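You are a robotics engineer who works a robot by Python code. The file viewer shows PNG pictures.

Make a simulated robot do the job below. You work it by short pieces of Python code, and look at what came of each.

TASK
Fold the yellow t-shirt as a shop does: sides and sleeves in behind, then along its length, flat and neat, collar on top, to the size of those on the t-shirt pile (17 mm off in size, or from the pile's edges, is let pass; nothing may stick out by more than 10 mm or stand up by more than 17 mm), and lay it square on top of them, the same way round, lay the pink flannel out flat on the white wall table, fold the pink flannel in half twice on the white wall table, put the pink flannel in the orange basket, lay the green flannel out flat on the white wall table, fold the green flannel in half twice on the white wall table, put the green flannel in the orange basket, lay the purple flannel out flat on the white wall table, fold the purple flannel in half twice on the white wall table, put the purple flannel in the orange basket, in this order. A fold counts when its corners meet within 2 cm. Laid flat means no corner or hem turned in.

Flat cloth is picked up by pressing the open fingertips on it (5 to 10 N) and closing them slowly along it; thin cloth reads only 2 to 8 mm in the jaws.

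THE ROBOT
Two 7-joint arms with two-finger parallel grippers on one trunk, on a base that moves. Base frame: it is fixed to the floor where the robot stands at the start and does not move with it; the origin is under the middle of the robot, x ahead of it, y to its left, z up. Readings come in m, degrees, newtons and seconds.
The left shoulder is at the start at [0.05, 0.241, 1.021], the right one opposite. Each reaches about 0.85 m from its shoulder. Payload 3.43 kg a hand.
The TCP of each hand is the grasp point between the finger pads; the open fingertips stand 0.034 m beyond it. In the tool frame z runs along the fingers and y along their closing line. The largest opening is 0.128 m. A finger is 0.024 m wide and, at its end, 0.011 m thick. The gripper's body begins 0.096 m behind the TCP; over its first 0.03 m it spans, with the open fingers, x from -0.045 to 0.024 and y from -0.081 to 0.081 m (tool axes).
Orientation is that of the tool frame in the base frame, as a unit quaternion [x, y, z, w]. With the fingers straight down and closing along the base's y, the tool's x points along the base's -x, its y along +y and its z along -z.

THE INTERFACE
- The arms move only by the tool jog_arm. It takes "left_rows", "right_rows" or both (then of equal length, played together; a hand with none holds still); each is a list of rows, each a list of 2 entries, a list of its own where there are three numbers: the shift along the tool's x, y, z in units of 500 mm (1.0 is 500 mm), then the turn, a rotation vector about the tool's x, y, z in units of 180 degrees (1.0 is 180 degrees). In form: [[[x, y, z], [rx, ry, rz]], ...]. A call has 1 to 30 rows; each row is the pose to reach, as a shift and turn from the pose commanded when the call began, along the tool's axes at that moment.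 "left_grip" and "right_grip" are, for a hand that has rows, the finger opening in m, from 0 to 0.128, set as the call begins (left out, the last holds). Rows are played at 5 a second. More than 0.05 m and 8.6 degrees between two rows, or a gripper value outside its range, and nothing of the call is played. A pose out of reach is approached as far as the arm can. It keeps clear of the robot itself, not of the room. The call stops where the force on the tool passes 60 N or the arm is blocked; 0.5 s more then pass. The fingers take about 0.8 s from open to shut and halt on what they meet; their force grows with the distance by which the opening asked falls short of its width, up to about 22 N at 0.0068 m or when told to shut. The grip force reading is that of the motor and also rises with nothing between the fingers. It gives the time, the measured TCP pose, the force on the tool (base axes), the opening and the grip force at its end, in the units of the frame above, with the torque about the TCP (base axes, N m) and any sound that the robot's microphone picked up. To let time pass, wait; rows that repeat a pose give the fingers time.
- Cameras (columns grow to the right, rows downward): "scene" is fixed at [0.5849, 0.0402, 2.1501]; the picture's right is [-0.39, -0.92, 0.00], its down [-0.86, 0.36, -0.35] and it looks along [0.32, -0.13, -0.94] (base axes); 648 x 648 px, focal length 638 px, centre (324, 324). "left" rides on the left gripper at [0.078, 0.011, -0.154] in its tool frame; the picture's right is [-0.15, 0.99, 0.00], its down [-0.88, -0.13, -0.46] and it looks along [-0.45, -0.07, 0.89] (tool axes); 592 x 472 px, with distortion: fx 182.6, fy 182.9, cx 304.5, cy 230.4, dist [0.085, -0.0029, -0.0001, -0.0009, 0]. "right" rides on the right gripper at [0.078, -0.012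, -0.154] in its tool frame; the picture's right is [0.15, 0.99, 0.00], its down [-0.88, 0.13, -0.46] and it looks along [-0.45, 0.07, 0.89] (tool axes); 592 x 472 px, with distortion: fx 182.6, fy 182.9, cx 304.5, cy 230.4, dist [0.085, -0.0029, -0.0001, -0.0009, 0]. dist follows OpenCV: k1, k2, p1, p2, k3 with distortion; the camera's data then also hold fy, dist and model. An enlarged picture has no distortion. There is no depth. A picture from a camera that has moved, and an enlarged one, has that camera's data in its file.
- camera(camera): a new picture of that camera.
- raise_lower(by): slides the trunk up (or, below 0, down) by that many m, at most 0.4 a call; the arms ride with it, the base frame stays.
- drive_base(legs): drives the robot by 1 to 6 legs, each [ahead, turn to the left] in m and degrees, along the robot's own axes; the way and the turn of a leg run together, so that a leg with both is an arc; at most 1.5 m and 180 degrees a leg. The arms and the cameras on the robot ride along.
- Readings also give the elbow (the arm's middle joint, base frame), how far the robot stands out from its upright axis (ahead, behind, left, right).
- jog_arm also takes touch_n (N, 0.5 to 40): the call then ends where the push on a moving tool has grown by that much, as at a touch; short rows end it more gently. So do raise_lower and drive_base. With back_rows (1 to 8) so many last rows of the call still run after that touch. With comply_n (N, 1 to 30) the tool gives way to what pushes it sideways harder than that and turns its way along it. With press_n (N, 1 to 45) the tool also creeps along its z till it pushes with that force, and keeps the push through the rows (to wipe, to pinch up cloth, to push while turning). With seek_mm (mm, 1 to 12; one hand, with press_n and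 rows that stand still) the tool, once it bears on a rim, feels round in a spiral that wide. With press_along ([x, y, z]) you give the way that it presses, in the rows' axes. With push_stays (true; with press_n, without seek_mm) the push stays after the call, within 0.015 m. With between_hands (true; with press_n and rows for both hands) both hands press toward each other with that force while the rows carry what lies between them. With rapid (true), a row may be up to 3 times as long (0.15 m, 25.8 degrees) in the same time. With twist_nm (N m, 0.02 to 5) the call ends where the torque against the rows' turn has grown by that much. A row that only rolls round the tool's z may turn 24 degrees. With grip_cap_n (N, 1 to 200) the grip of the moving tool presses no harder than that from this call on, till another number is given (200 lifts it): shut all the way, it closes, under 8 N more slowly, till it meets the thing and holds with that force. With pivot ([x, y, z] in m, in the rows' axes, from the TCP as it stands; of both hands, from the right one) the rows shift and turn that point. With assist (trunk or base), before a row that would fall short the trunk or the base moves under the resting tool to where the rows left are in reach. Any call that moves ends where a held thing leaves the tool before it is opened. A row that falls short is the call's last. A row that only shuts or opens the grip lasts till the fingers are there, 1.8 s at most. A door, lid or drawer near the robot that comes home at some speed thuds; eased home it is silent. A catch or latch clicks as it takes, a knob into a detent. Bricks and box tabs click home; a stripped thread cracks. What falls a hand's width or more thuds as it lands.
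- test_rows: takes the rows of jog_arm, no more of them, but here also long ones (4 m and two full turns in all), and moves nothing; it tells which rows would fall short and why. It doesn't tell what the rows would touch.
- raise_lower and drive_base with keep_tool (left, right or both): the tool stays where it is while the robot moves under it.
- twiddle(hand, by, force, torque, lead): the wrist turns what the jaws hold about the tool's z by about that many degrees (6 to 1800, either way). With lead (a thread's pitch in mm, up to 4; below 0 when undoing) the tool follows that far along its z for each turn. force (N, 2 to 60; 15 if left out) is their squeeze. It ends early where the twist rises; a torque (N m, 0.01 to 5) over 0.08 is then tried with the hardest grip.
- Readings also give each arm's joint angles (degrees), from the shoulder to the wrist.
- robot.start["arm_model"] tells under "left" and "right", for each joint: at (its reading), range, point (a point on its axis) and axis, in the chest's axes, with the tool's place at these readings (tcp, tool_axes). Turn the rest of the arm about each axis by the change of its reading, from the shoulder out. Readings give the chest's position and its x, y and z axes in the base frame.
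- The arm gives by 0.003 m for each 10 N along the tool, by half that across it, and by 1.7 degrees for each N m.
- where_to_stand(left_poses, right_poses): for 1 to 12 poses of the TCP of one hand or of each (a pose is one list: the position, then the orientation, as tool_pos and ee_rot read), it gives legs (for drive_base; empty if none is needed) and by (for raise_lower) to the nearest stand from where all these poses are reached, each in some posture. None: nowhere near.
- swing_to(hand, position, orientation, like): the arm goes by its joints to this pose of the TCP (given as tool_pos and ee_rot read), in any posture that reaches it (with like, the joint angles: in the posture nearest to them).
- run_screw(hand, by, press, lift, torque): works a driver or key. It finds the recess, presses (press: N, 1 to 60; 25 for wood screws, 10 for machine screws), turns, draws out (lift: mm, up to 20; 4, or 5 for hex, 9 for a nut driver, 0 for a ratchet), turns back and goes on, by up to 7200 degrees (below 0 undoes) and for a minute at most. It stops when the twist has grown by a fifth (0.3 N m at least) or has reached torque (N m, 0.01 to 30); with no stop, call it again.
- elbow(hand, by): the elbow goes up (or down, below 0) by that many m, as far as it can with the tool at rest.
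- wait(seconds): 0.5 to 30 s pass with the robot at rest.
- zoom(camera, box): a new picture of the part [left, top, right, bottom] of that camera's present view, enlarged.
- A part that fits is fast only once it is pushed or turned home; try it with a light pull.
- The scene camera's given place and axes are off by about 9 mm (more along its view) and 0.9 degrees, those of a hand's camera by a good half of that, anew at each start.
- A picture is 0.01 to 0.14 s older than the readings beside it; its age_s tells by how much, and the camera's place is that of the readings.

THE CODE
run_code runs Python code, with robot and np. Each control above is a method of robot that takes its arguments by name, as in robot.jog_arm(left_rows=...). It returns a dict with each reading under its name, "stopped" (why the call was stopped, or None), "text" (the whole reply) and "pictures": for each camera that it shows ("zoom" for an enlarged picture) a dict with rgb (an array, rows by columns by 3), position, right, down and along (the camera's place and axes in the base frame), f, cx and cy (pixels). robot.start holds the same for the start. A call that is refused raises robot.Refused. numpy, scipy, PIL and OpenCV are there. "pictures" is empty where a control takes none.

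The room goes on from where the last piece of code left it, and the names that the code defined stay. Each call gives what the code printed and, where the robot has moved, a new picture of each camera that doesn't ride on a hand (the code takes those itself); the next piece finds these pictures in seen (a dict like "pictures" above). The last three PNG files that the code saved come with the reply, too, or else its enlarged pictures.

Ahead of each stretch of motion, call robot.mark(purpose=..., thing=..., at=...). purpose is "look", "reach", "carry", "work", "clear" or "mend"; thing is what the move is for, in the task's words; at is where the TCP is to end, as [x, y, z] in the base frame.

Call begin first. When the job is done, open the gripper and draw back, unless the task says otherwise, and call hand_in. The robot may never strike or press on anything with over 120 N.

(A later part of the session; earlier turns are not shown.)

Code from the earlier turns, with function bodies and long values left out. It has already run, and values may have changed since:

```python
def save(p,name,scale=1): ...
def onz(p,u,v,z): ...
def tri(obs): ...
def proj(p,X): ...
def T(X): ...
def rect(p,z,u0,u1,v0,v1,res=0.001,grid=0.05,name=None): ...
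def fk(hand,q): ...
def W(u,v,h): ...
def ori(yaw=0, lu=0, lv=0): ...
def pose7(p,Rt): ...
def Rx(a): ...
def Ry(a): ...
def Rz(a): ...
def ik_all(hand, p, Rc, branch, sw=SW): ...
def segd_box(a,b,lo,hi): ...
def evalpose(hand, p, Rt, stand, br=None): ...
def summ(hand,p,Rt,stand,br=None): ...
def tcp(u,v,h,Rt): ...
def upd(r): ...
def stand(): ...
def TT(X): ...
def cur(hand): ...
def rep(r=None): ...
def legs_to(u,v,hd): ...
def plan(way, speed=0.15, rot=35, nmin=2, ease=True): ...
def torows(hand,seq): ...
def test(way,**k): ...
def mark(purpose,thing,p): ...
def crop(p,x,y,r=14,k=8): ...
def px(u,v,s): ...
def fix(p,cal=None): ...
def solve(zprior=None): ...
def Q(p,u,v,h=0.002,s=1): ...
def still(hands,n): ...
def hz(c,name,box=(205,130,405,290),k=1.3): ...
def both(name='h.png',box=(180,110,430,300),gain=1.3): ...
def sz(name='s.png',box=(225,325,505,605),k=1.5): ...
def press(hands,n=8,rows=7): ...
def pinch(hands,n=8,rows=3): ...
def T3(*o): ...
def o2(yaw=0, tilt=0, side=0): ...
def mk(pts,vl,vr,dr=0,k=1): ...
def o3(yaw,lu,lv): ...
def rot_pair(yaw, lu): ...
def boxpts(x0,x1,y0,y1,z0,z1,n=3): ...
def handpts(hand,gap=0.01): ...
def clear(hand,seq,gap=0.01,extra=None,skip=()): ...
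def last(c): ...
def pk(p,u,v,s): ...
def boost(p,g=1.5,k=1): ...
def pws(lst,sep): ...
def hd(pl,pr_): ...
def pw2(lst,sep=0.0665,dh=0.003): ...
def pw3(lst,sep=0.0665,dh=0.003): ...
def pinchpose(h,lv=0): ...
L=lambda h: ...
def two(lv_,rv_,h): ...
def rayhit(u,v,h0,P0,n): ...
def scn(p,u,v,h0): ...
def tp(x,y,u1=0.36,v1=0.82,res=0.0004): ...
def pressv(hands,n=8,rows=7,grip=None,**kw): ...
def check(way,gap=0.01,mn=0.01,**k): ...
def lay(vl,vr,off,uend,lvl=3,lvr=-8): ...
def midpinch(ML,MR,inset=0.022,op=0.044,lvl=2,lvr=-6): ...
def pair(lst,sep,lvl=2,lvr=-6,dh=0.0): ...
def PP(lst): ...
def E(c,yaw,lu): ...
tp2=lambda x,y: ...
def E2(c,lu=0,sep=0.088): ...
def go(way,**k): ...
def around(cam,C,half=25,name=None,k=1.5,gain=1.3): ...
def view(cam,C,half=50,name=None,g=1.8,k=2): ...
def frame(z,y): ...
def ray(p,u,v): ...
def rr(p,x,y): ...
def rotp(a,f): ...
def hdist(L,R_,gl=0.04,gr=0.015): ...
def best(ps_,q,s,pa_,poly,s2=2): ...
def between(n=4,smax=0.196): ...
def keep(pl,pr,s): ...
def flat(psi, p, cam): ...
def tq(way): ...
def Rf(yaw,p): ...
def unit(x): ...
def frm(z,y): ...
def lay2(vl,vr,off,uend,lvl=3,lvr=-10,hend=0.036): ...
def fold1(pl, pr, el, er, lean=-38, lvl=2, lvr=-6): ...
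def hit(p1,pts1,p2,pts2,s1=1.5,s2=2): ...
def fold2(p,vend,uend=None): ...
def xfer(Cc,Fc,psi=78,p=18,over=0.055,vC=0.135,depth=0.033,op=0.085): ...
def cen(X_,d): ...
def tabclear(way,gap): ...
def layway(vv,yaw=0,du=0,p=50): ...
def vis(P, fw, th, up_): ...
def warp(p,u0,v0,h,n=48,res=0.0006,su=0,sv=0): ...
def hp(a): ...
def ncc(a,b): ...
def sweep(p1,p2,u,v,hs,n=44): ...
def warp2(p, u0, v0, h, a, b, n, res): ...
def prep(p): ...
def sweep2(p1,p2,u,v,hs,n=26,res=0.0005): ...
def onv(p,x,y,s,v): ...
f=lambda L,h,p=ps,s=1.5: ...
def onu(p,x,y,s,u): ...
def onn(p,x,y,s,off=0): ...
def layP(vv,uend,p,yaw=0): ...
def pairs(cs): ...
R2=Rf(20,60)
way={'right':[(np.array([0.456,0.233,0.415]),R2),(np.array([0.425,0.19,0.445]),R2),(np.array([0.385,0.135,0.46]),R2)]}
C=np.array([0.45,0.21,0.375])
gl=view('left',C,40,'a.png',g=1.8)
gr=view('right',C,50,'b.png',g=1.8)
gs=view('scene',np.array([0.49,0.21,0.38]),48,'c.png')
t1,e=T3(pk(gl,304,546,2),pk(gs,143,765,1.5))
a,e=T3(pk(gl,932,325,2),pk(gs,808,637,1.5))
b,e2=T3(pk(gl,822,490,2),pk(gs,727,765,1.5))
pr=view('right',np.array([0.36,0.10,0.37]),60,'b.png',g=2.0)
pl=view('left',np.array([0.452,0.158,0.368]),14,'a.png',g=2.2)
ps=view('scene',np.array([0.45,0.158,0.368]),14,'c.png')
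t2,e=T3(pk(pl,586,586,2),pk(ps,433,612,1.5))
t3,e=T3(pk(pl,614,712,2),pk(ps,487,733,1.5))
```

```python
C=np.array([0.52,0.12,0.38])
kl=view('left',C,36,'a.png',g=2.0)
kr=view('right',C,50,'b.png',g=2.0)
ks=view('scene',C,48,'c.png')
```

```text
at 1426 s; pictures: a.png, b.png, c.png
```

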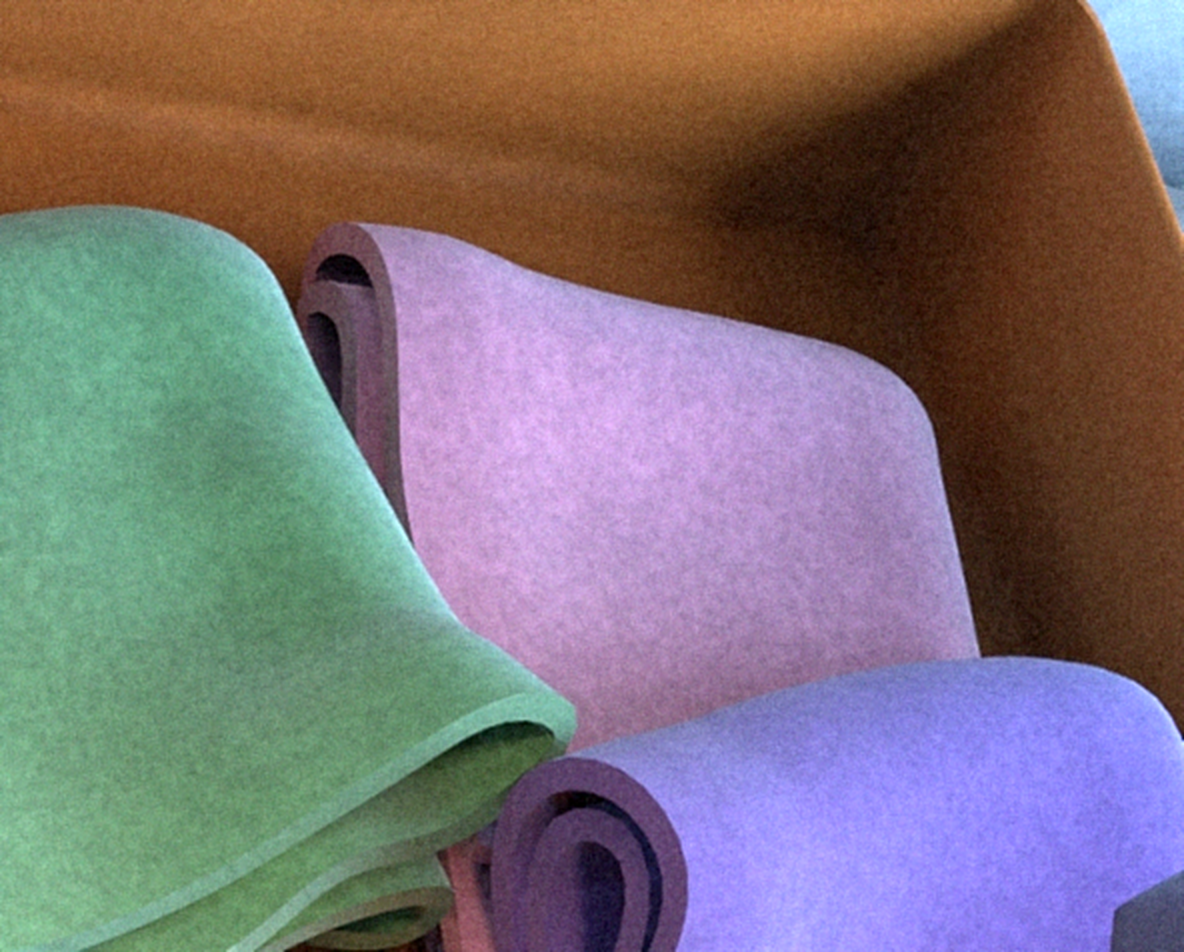

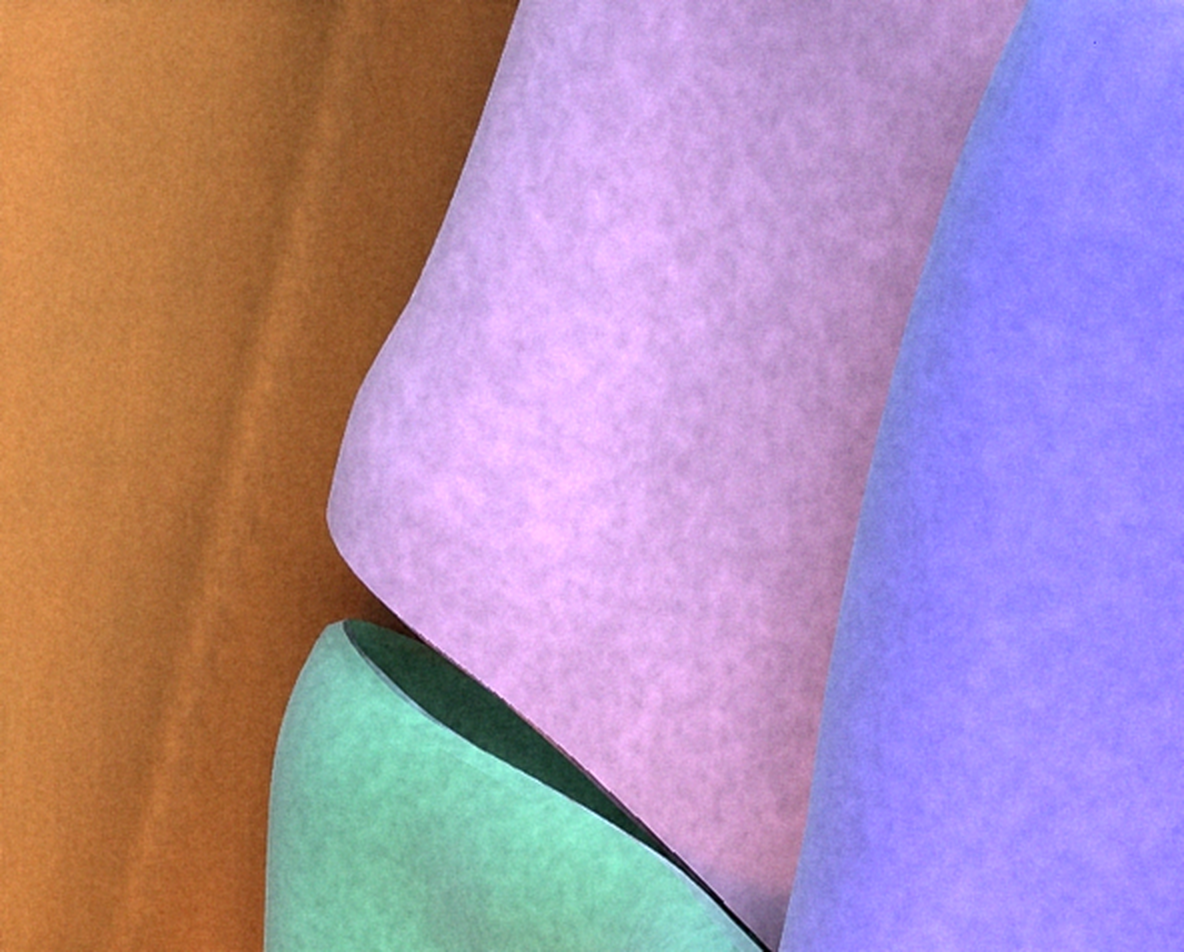

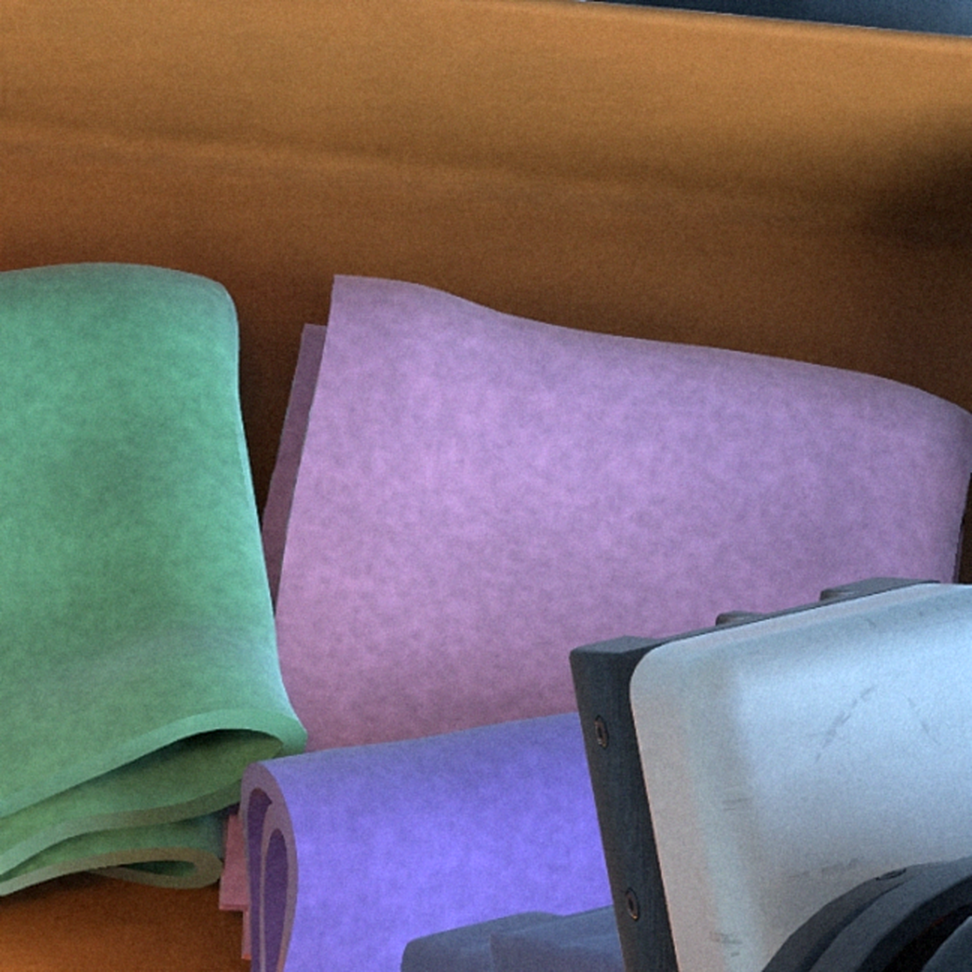

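```python
Lp=[(365,226),(382,258),(394,300),(398,380),(401,470),(410,535)]
Rp=np.array([(327,515),(331,540),(342,562),(400,622),(500,700),(600,785),(700,878),(770,945)],float)
s=np.linspace(0,len(Rp)-1,140);RR=np.c_[np.interp(s,range(len(Rp)),Rp[:,0]),np.interp(s,range(len(Rp)),Rp[:,1])]
for x,y in Lp:
    best=min((T3(pk(kl,x,y,2),pk(kr,a,b,2))+(i,) for i,(a,b) in enumerate(RR)),key=lambda t:(t[1][0],))
    print((x,y),best)
print('loop',T3(pk(kl,362,224,2),pk(ks,335,275,1.5)),'lower',T3(pk(kl,322,282,2),pk(ks,304,324,1.5)))
for yaw,p in ((12,64),(15,62),(20,60)):
    R3=Rf(yaw,p)
    way={'right':[(np.array([0.45,0.130,0.452]),R3),(np.array([0.51,0.128,0.425]),R3),(np.array([0.528,0.128,0.395]),R3)]}
    print(yaw,p,check(way,0.0,mn=0.004,skip=('basket',)))
    print(test({'right':way['right']+[(np.array([0.528,0.128,0.378]),R3),(np.array([0.515,0.128,0.378]),R3)]}))
```

```text
(365, 226) (array([0.5637, 0.1494, 0.3789]), [0.0002, 0.0002], 0)
(382, 258) (array([0.5541, 0.1517, 0.383 ]), [0.0001, 0.0001], 41)
(394, 300) (array([0.546 , 0.1525, 0.3836]), [0.0, 0.0], 53)
(398, 380) (array([0.5335, 0.1543, 0.3811]), [0.0001, 0.0001], 70)
(401, 470) (array([0.5204, 0.1559, 0.3779]), [0.0002, 0.0002], 85)
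(410, 535) (array([0.51  , 0.1569, 0.3766]), [0.0002, 0.0002], 96)
loop (array([0.5638, 0.1494, 0.3787]), [0.0006, 0.0006]) lower (array([0.5585, 0.1536, 0.3709]), [0.0013, 0.0013])
right {'shelf': (0.028, 'fing', 7)}
hands 0.181 0 of 8
8 rows; every row is in reach
12 64 True
9 rows; every row is in reach
True
right {'shelf': (0.028, 'fing', 7)}
hands 0.182 0 of 8
8 rows; every row is in reach
15 62 True
9 rows; every row is in reach
True
right {'shelf': (0.028, 'fing', 7)}
hands 0.182 0 of 8
8 rows; every row is in reach
20 60 True
9 rows; every row is in reach
True
at 1426 s; pictures: scene
```

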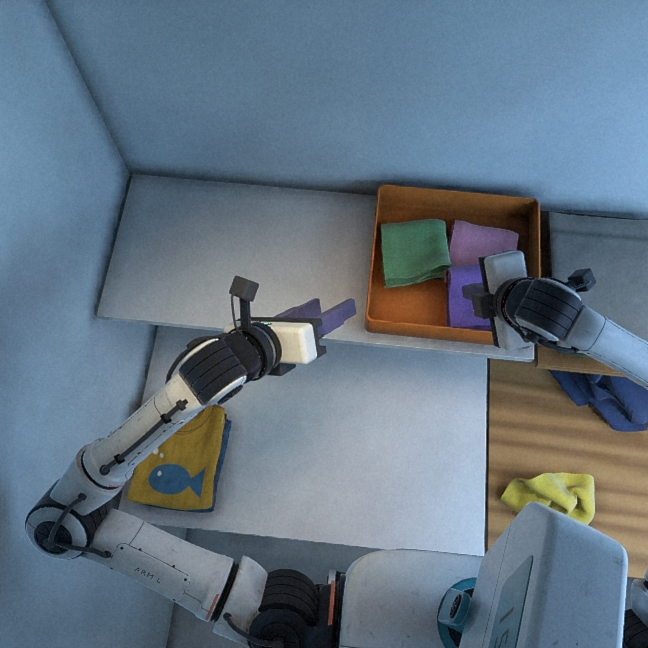

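```python
R3=Rf(12,64)
mark('mend','pink flannel',[0.525,0.134,0.377])
way={'right':[(np.array([0.45,0.134,0.452]),R3),(np.array([0.515,0.134,0.425]),R3),(np.array([0.532,0.134,0.390]),R3)]}
if check(way,0.0,mn=0.004,skip=('basket',)):
    r=go(way,speed=0.11,quiet=True)
    way={'right':[(np.array([0.532,0.134,0.3785]),R3),(np.array([0.525,0.134,0.377]),R3)]}
    r=go(way,speed=0.014)
pl=view('left',np.array([0.452,0.158,0.368]),14,'a.png',g=2.4)
kl=view('left',np.array([0.50,0.14,0.38]),36,'b.png',g=2.0)
```

```text
right {'shelf': (0.023, 'fing', 7)}
hands 0.181 0 of 8
8 rows; every row is in reach
stopped: None t 1430.9 {"right joints allow a turn about the tool's z of": [50.0, -290.0], 'stops so far': 1}
stand [-0.165  0.13   0.1    1.22 ] out [0.7, 0.28, 0.59, 0.29]
left tip [0.3095 0.3448 0.524 ] z [ 0.62 -0.47 -0.63] x [0.77 0.23 0.6 ] gap 0.0499 gf 0.0 F [ 0.6  2.3 -1.6] el [-0.03  0.66  0.53] q [ 125   72  -82  115  108  -71 -126]
right tip [0.5244 0.1338 0.3775] z [ 0.43  0.09 -0.9 ] x [ 0.21 -0.98 -0.  ] gap 0.0 gf 17.5 F [0.9 0.4 3.5] el [ 0.18 -0.08  0.55] q [105  -3 -86  39 -96  81 121]
at 1431 s; pictures: scene, a.png, b.png
```

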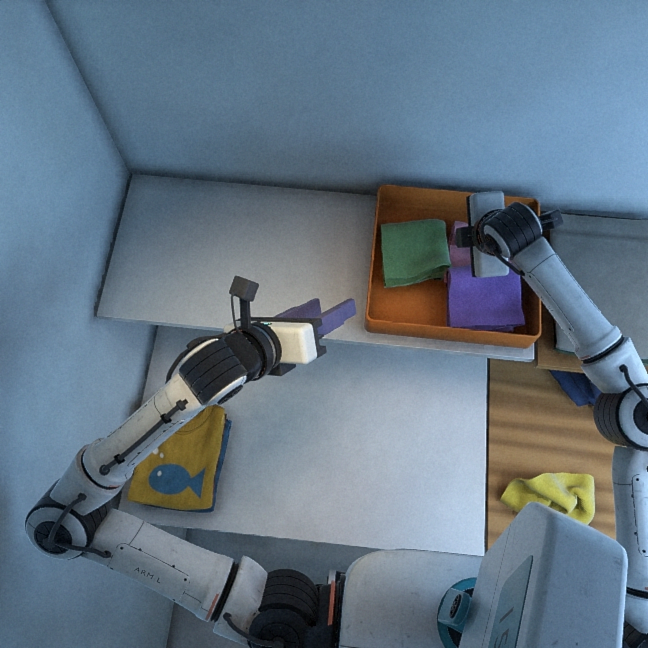

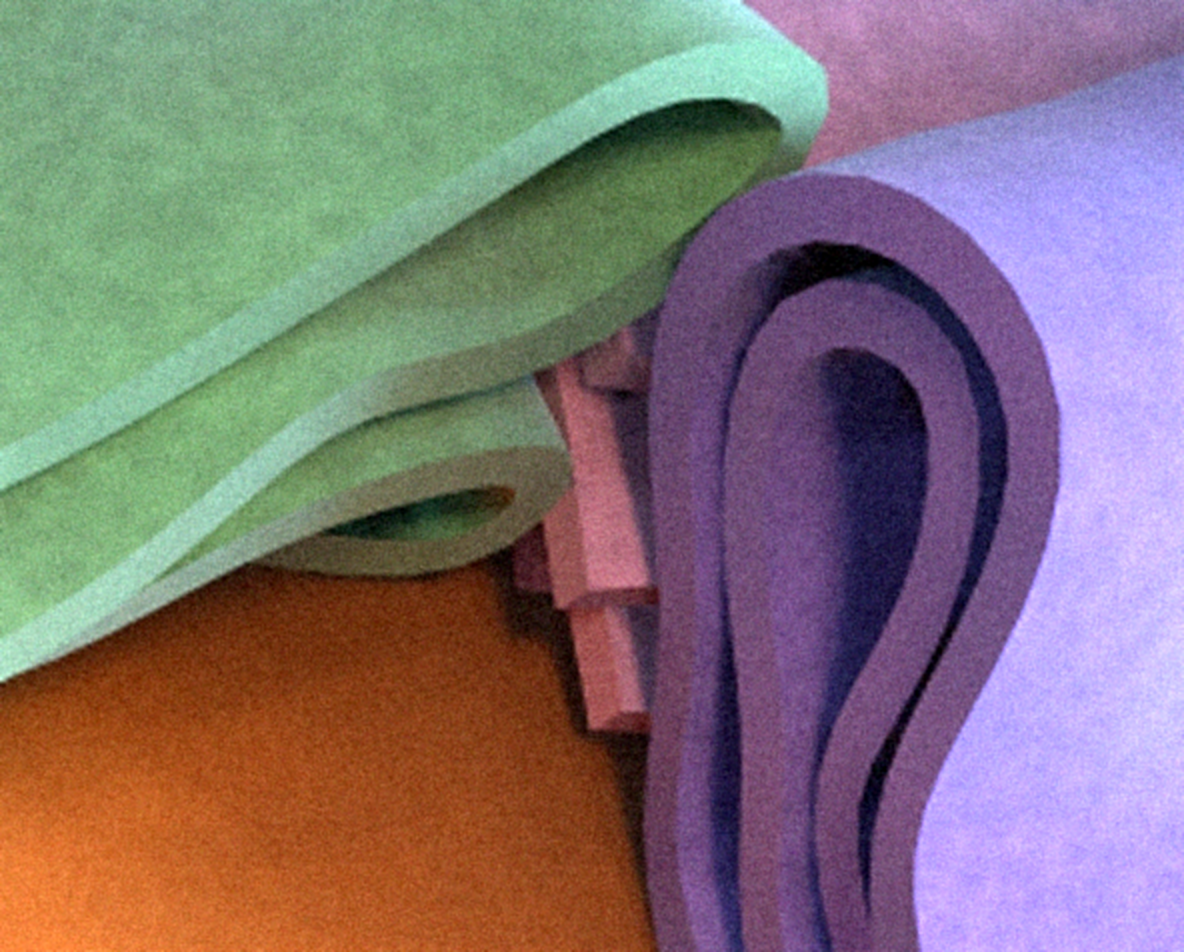

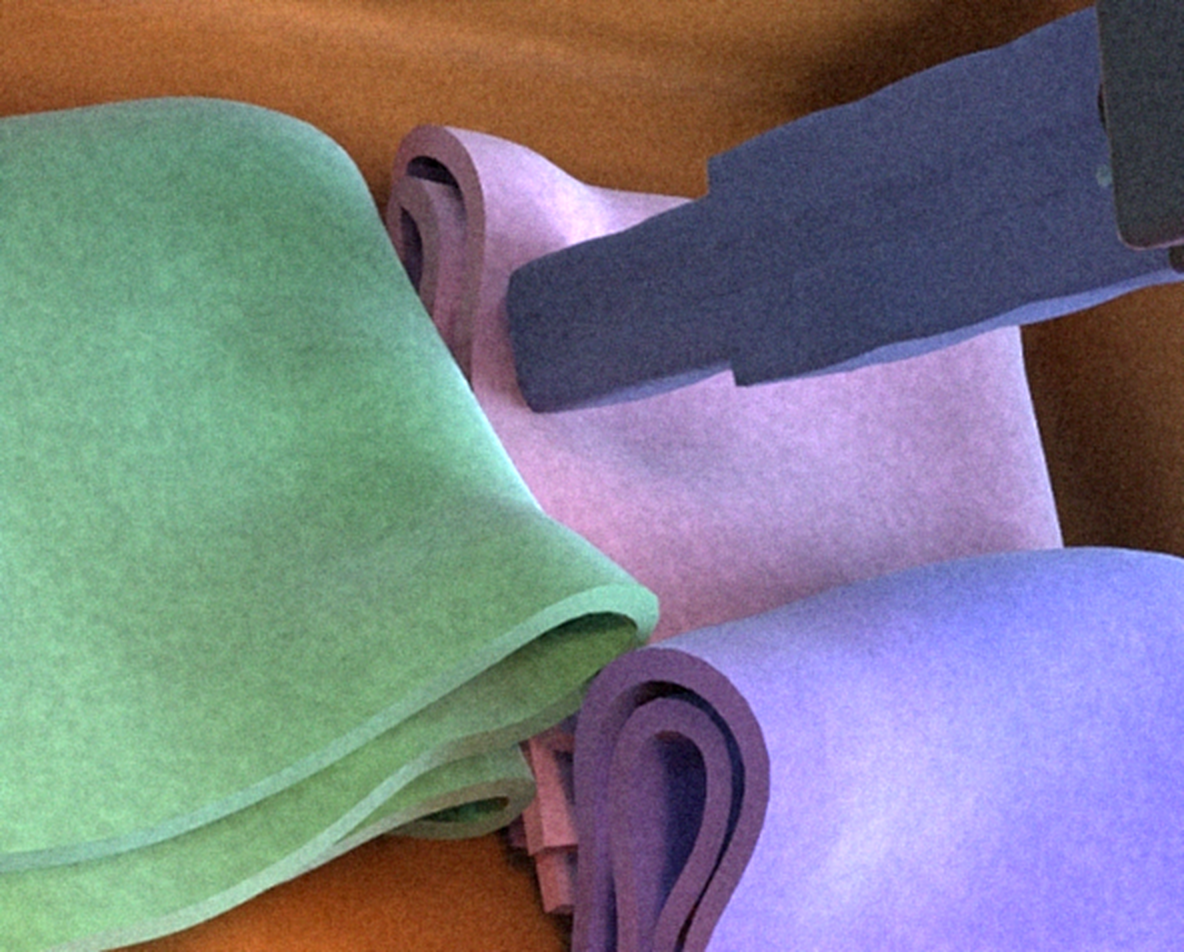

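```python
way={'right':[(np.array([0.524,0.134,0.3752]),R3),(np.array([0.518,0.134,0.375]),R3)]}
r=go(way,speed=0.012)
pl=view('left',np.array([0.452,0.158,0.368]),14,'a.png',g=2.4)
kl=view('left',np.array([0.50,0.14,0.38]),36,'b.png',g=2.0)
```

```text
stopped: None t 1432.6 {"right joints allow a turn about the tool's z of": [50.0, -290.0], 'stops so far': 1}
stand [-0.165  0.13   0.2    1.22 ] out [0.7, 0.28, 0.59, 0.29]
left tip [0.3095 0.3449 0.5239] z [ 0.62 -0.47 -0.63] x [0.77 0.23 0.6 ] gap 0.0499 gf 0.0 F [ 1.   2.5 -1.8] el [-0.03  0.66  0.53] q [ 125   72  -82  115  108  -71 -126]
right tip [0.5187 0.1335 0.3753] z [ 0.43  0.09 -0.9 ] x [ 0.2  -0.98 -0.  ] gap 0.0 gf 17.4 F [0.9 1.3 2.8] el [ 0.18 -0.08  0.55] q [105  -2 -86  42 -96  82 123]
at 1433 s; pictures: scene, a.png, b.png
```

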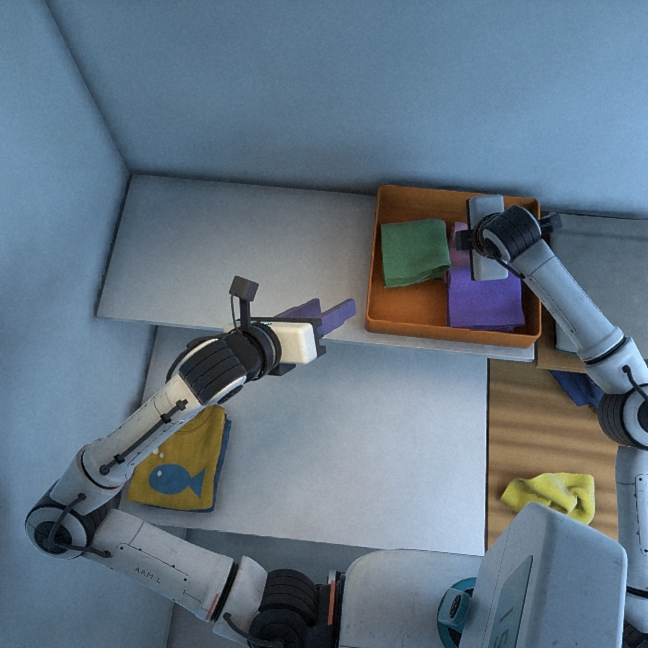

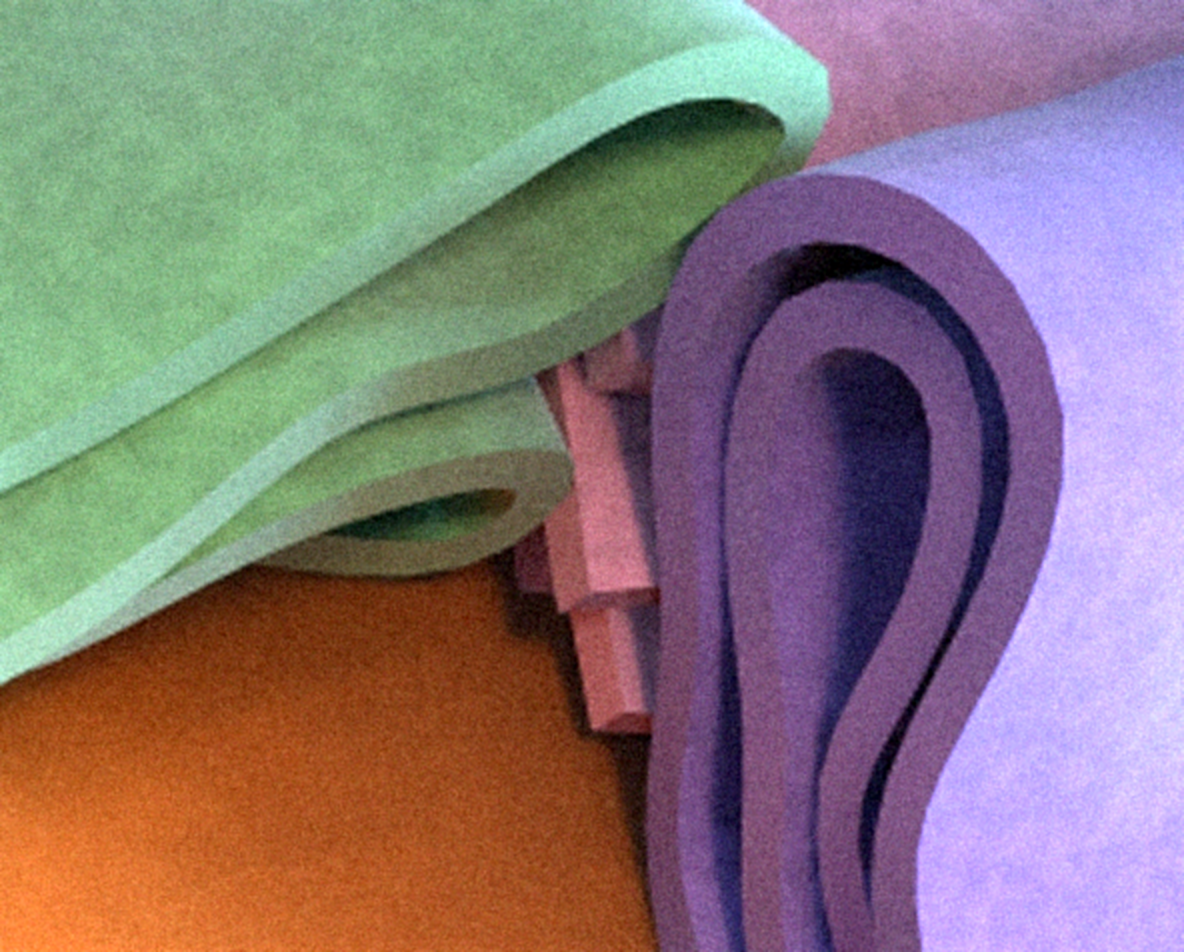

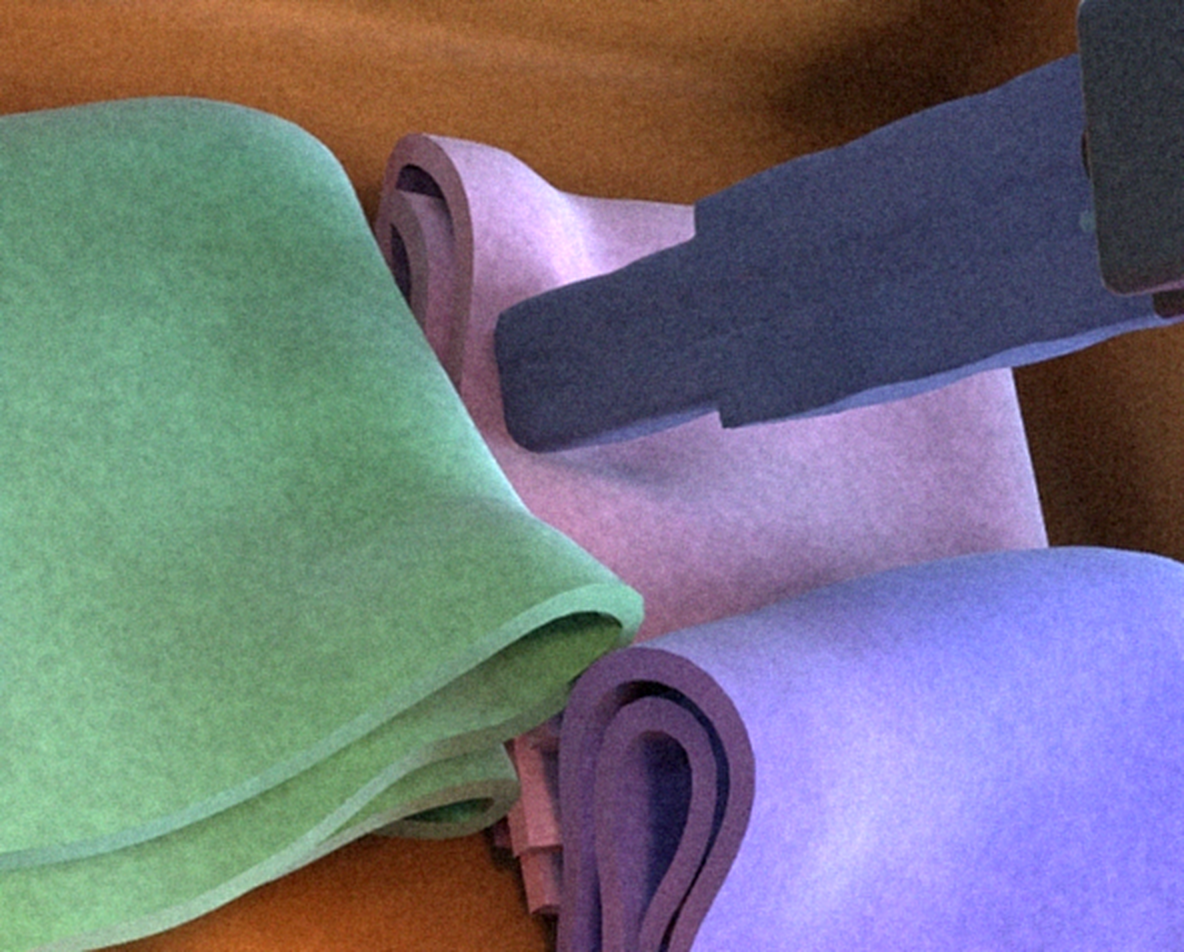

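```python
kr=view('right',np.array([0.50,0.12,0.38]),85,'a.png',g=2.0)
ks=view('scene',np.array([0.48,0.14,0.38]),40,'c.png')
r=robot.wait(seconds=0.5);upd(r);rep(r)
```

```text
stopped: None t 1433.1 {'left_mean force': [1.98, 1.5, -1.62], 'right_mean force': [1.38, 1.17, 2.67], 'stops so far': 1}
stand [-0.165  0.13   0.1    1.22 ] out [0.7, 0.28, 0.59, 0.29]
left tip [0.3095 0.3449 0.524 ] z [ 0.62 -0.47 -0.63] x [0.77 0.23 0.6 ] gap 0.0499 gf 0.1 F [ 1.   2.1 -1.5] el [-0.03  0.66  0.53] q [ 125   72  -82  115  108  -71 -126]
right tip [0.5187 0.1336 0.3754] z [ 0.43  0.09 -0.9 ] x [ 0.2  -0.98 -0.01] gap 0.0 gf 17.5 F [0.4 1.9 2.6] el [ 0.18 -0.08  0.55] q [105  -2 -86  42 -96  82 123]
at 1433 s; pictures: scene, a.png, c.png
```

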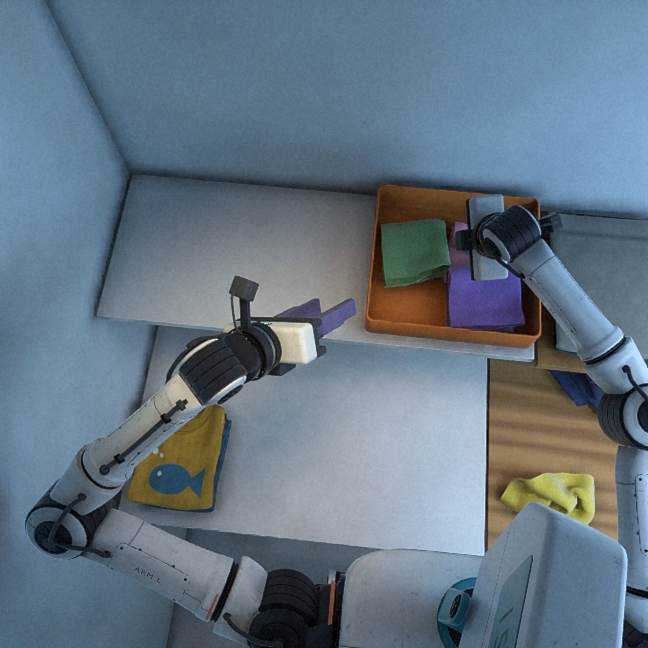

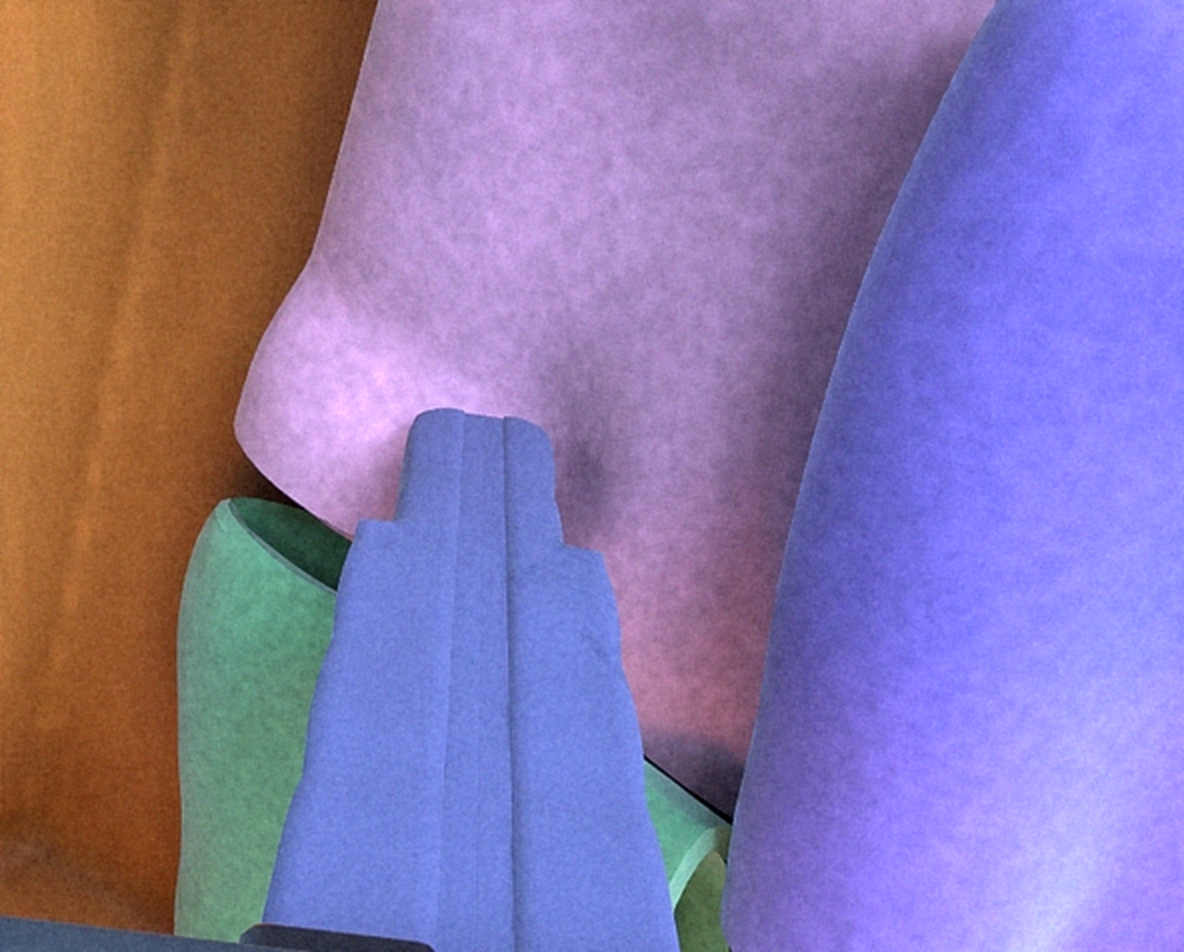

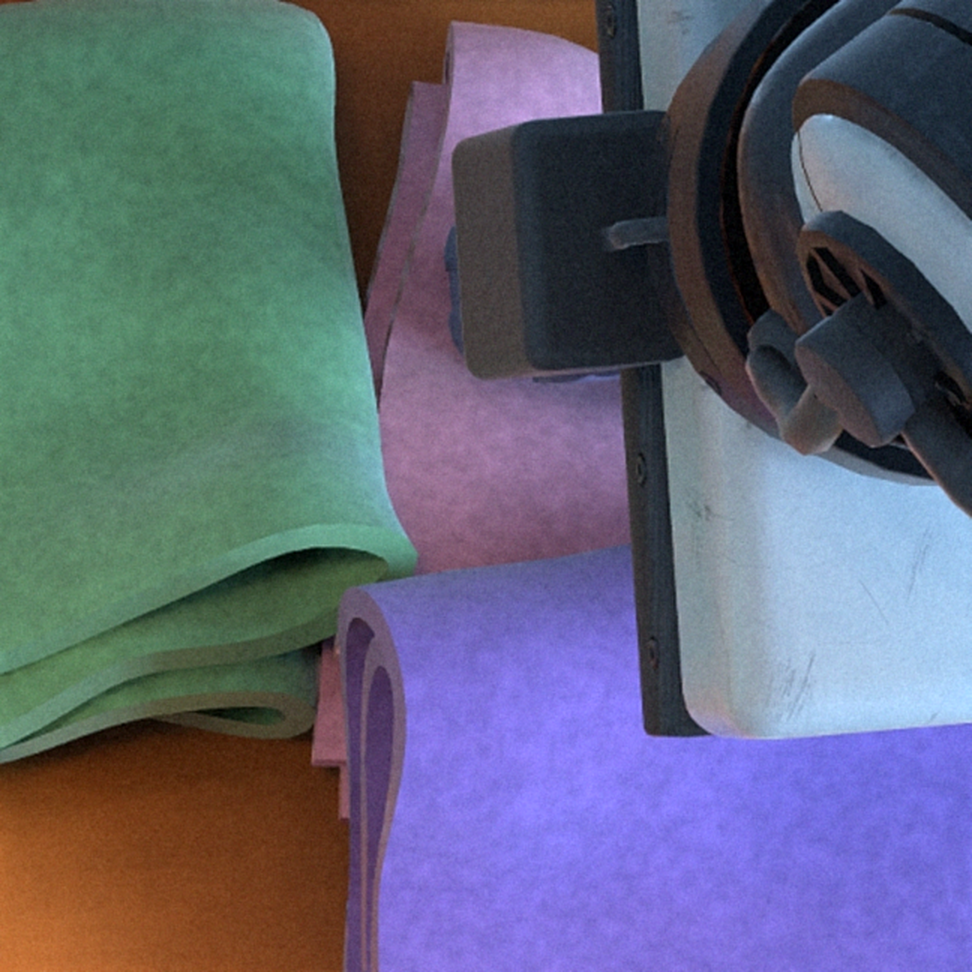

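```python
way={'right':[(np.array([0.5185,0.134,0.373]),R3),(np.array([0.513,0.134,0.373]),R3)]}
r=go(way,speed=0.012)
pl=view('left',np.array([0.452,0.158,0.368]),14,'a.png',g=2.4)
kl=view('left',np.array([0.50,0.14,0.38]),36,'b.png',g=2.0)
```

```text
stopped: None t 1434.7 {"right joints allow a turn about the tool's z of": [50.0, -290.0], 'stops so far': 1}
stand [-0.165  0.13   0.2    1.22 ] out [0.69, 0.28, 0.59, 0.29]
left tip [0.3095 0.3449 0.5239] z [ 0.62 -0.47 -0.63] x [0.77 0.23 0.6 ] gap 0.0499 gf 0.1 F [ 0.7  2.3 -0.7] el [-0.03  0.66  0.53] q [ 125   72  -82  115  108  -71 -126]
right tip [0.5137 0.1343 0.3738] z [ 0.43  0.09 -0.9 ] x [ 0.21 -0.98  0.01] gap 0.0 gf 18.1 F [2.9 2.1 4.8] el [ 0.18 -0.09  0.55] q [105   0 -87  45 -96  82 124]
at 1435 s; pictures: scene, a.png, b.png
```

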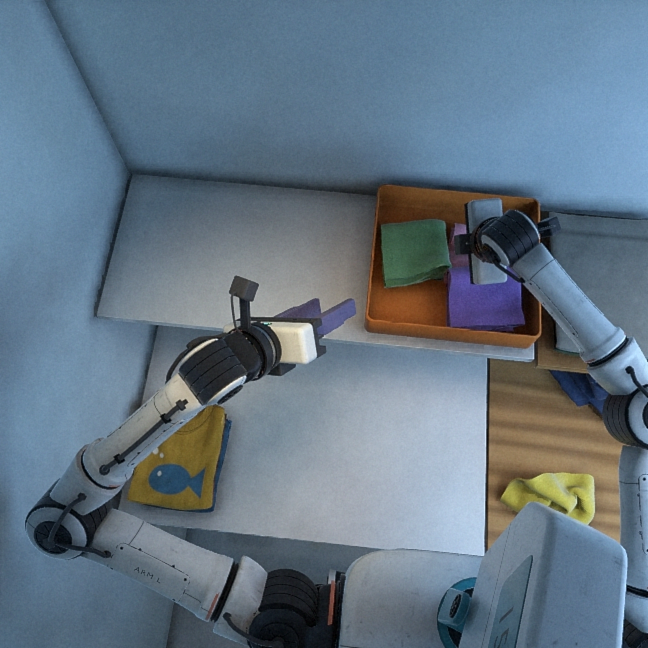

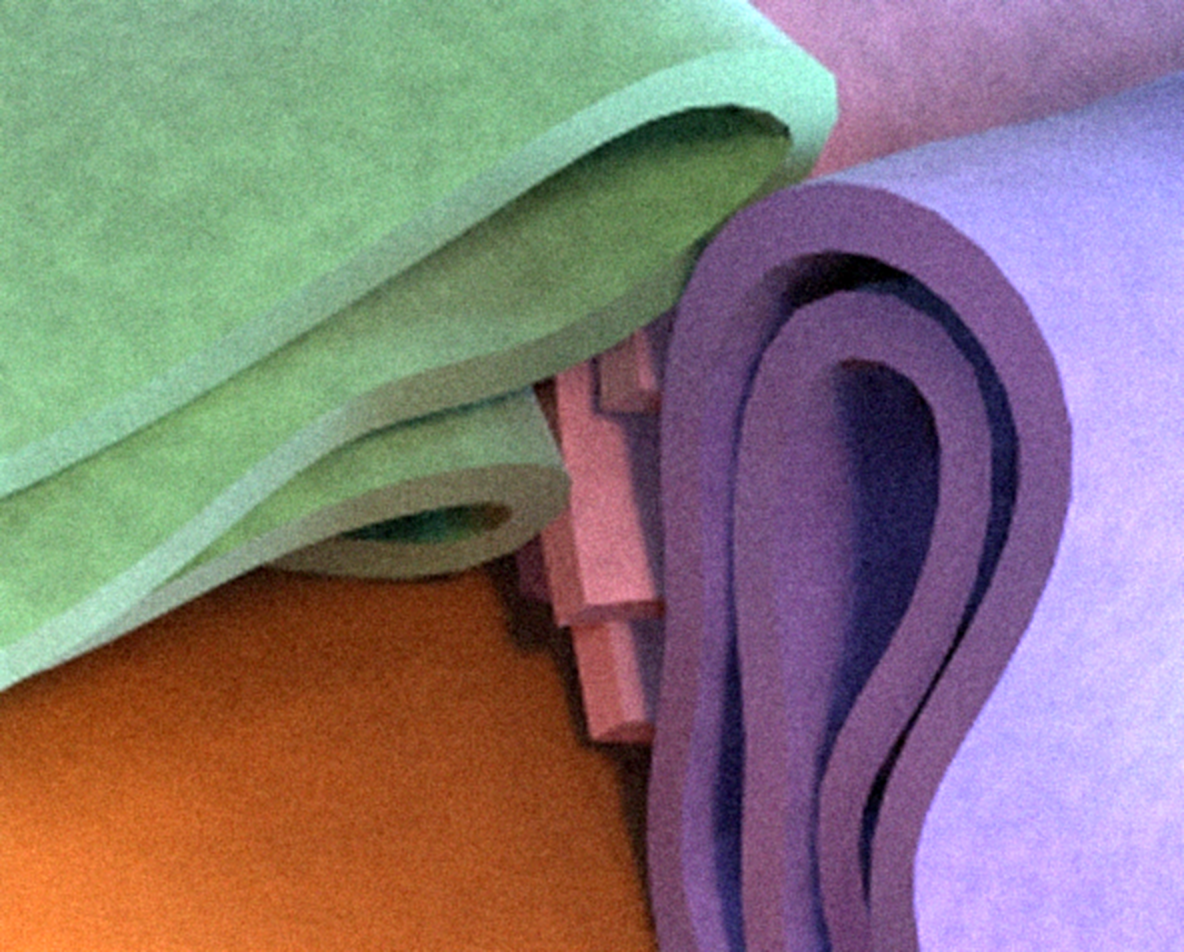

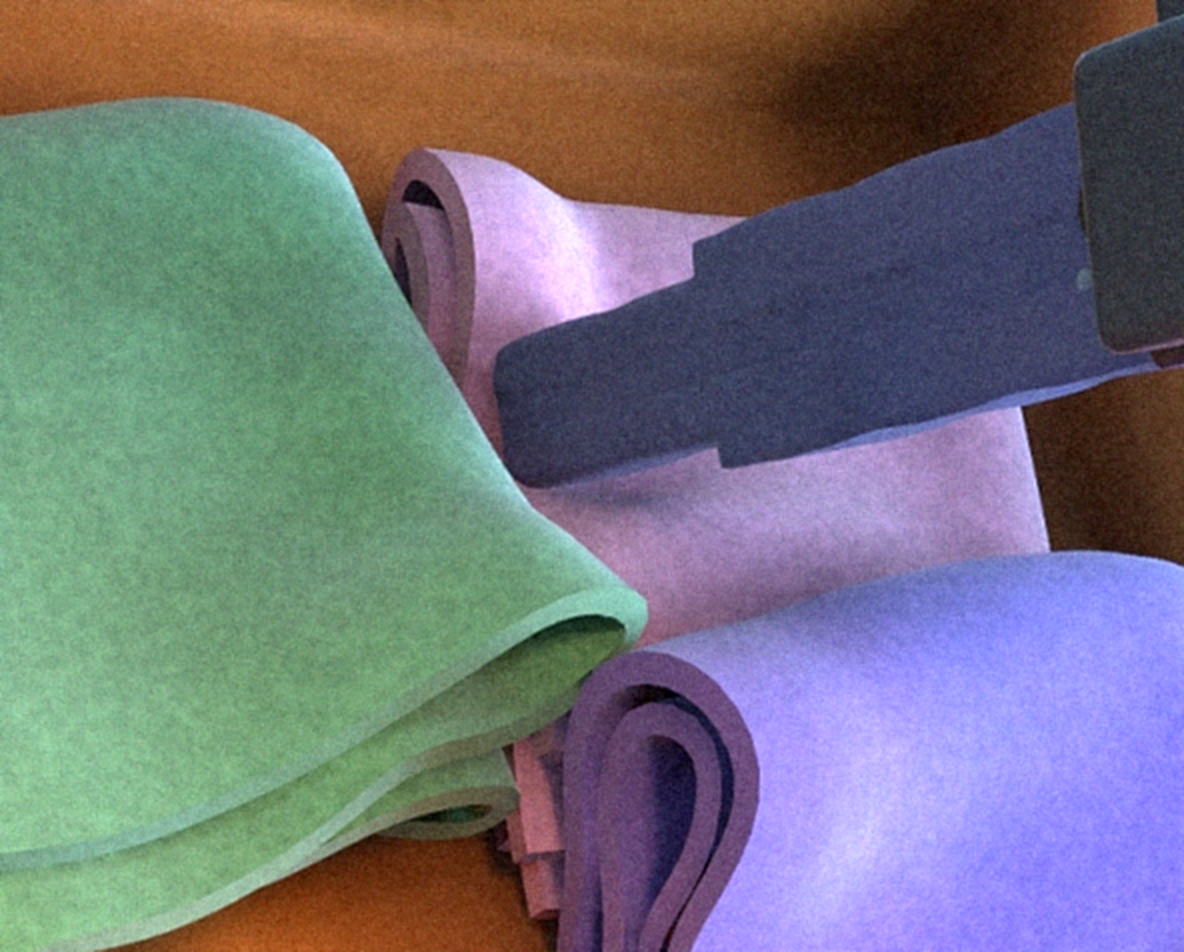

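```python
way={'right':[(np.array([0.508,0.1335,0.3732]),R3)]}
r=go(way,speed=0.012)
pl=view('left',np.array([0.452,0.158,0.368]),14,'a.png',g=2.4)
kl=view('left',np.array([0.50,0.14,0.38]),36,'b.png',g=2.0)
ks=view('scene',np.array([0.44,0.14,0.38]),48,'c.png')
```

```text
stopped: None t 1435.7 {"right joints allow a turn about the tool's z of": [40.0, -290.0], 'stops so far': 1}
stand [-0.165  0.13   0.2    1.22 ] out [0.69, 0.28, 0.59, 0.3]
left tip [0.3095 0.3447 0.524 ] z [ 0.62 -0.47 -0.63] x [0.77 0.23 0.6 ] gap 0.0499 gf 0.1 F [-0.   1.9 -0.9] el [-0.03  0.66  0.53] q [ 125   72  -82  115  108  -71 -126]
right tip [0.5084 0.1342 0.3735] z [ 0.43  0.1  -0.9 ] x [ 0.21 -0.98 -0.  ] gap 0.0 gf 18.3 F [3.9 2.9 6. ] el [ 0.18 -0.1   0.55] q [105   1 -86  48 -96  82 126]
at 1436 s; pictures: scene, a.png, b.png, c.png
```

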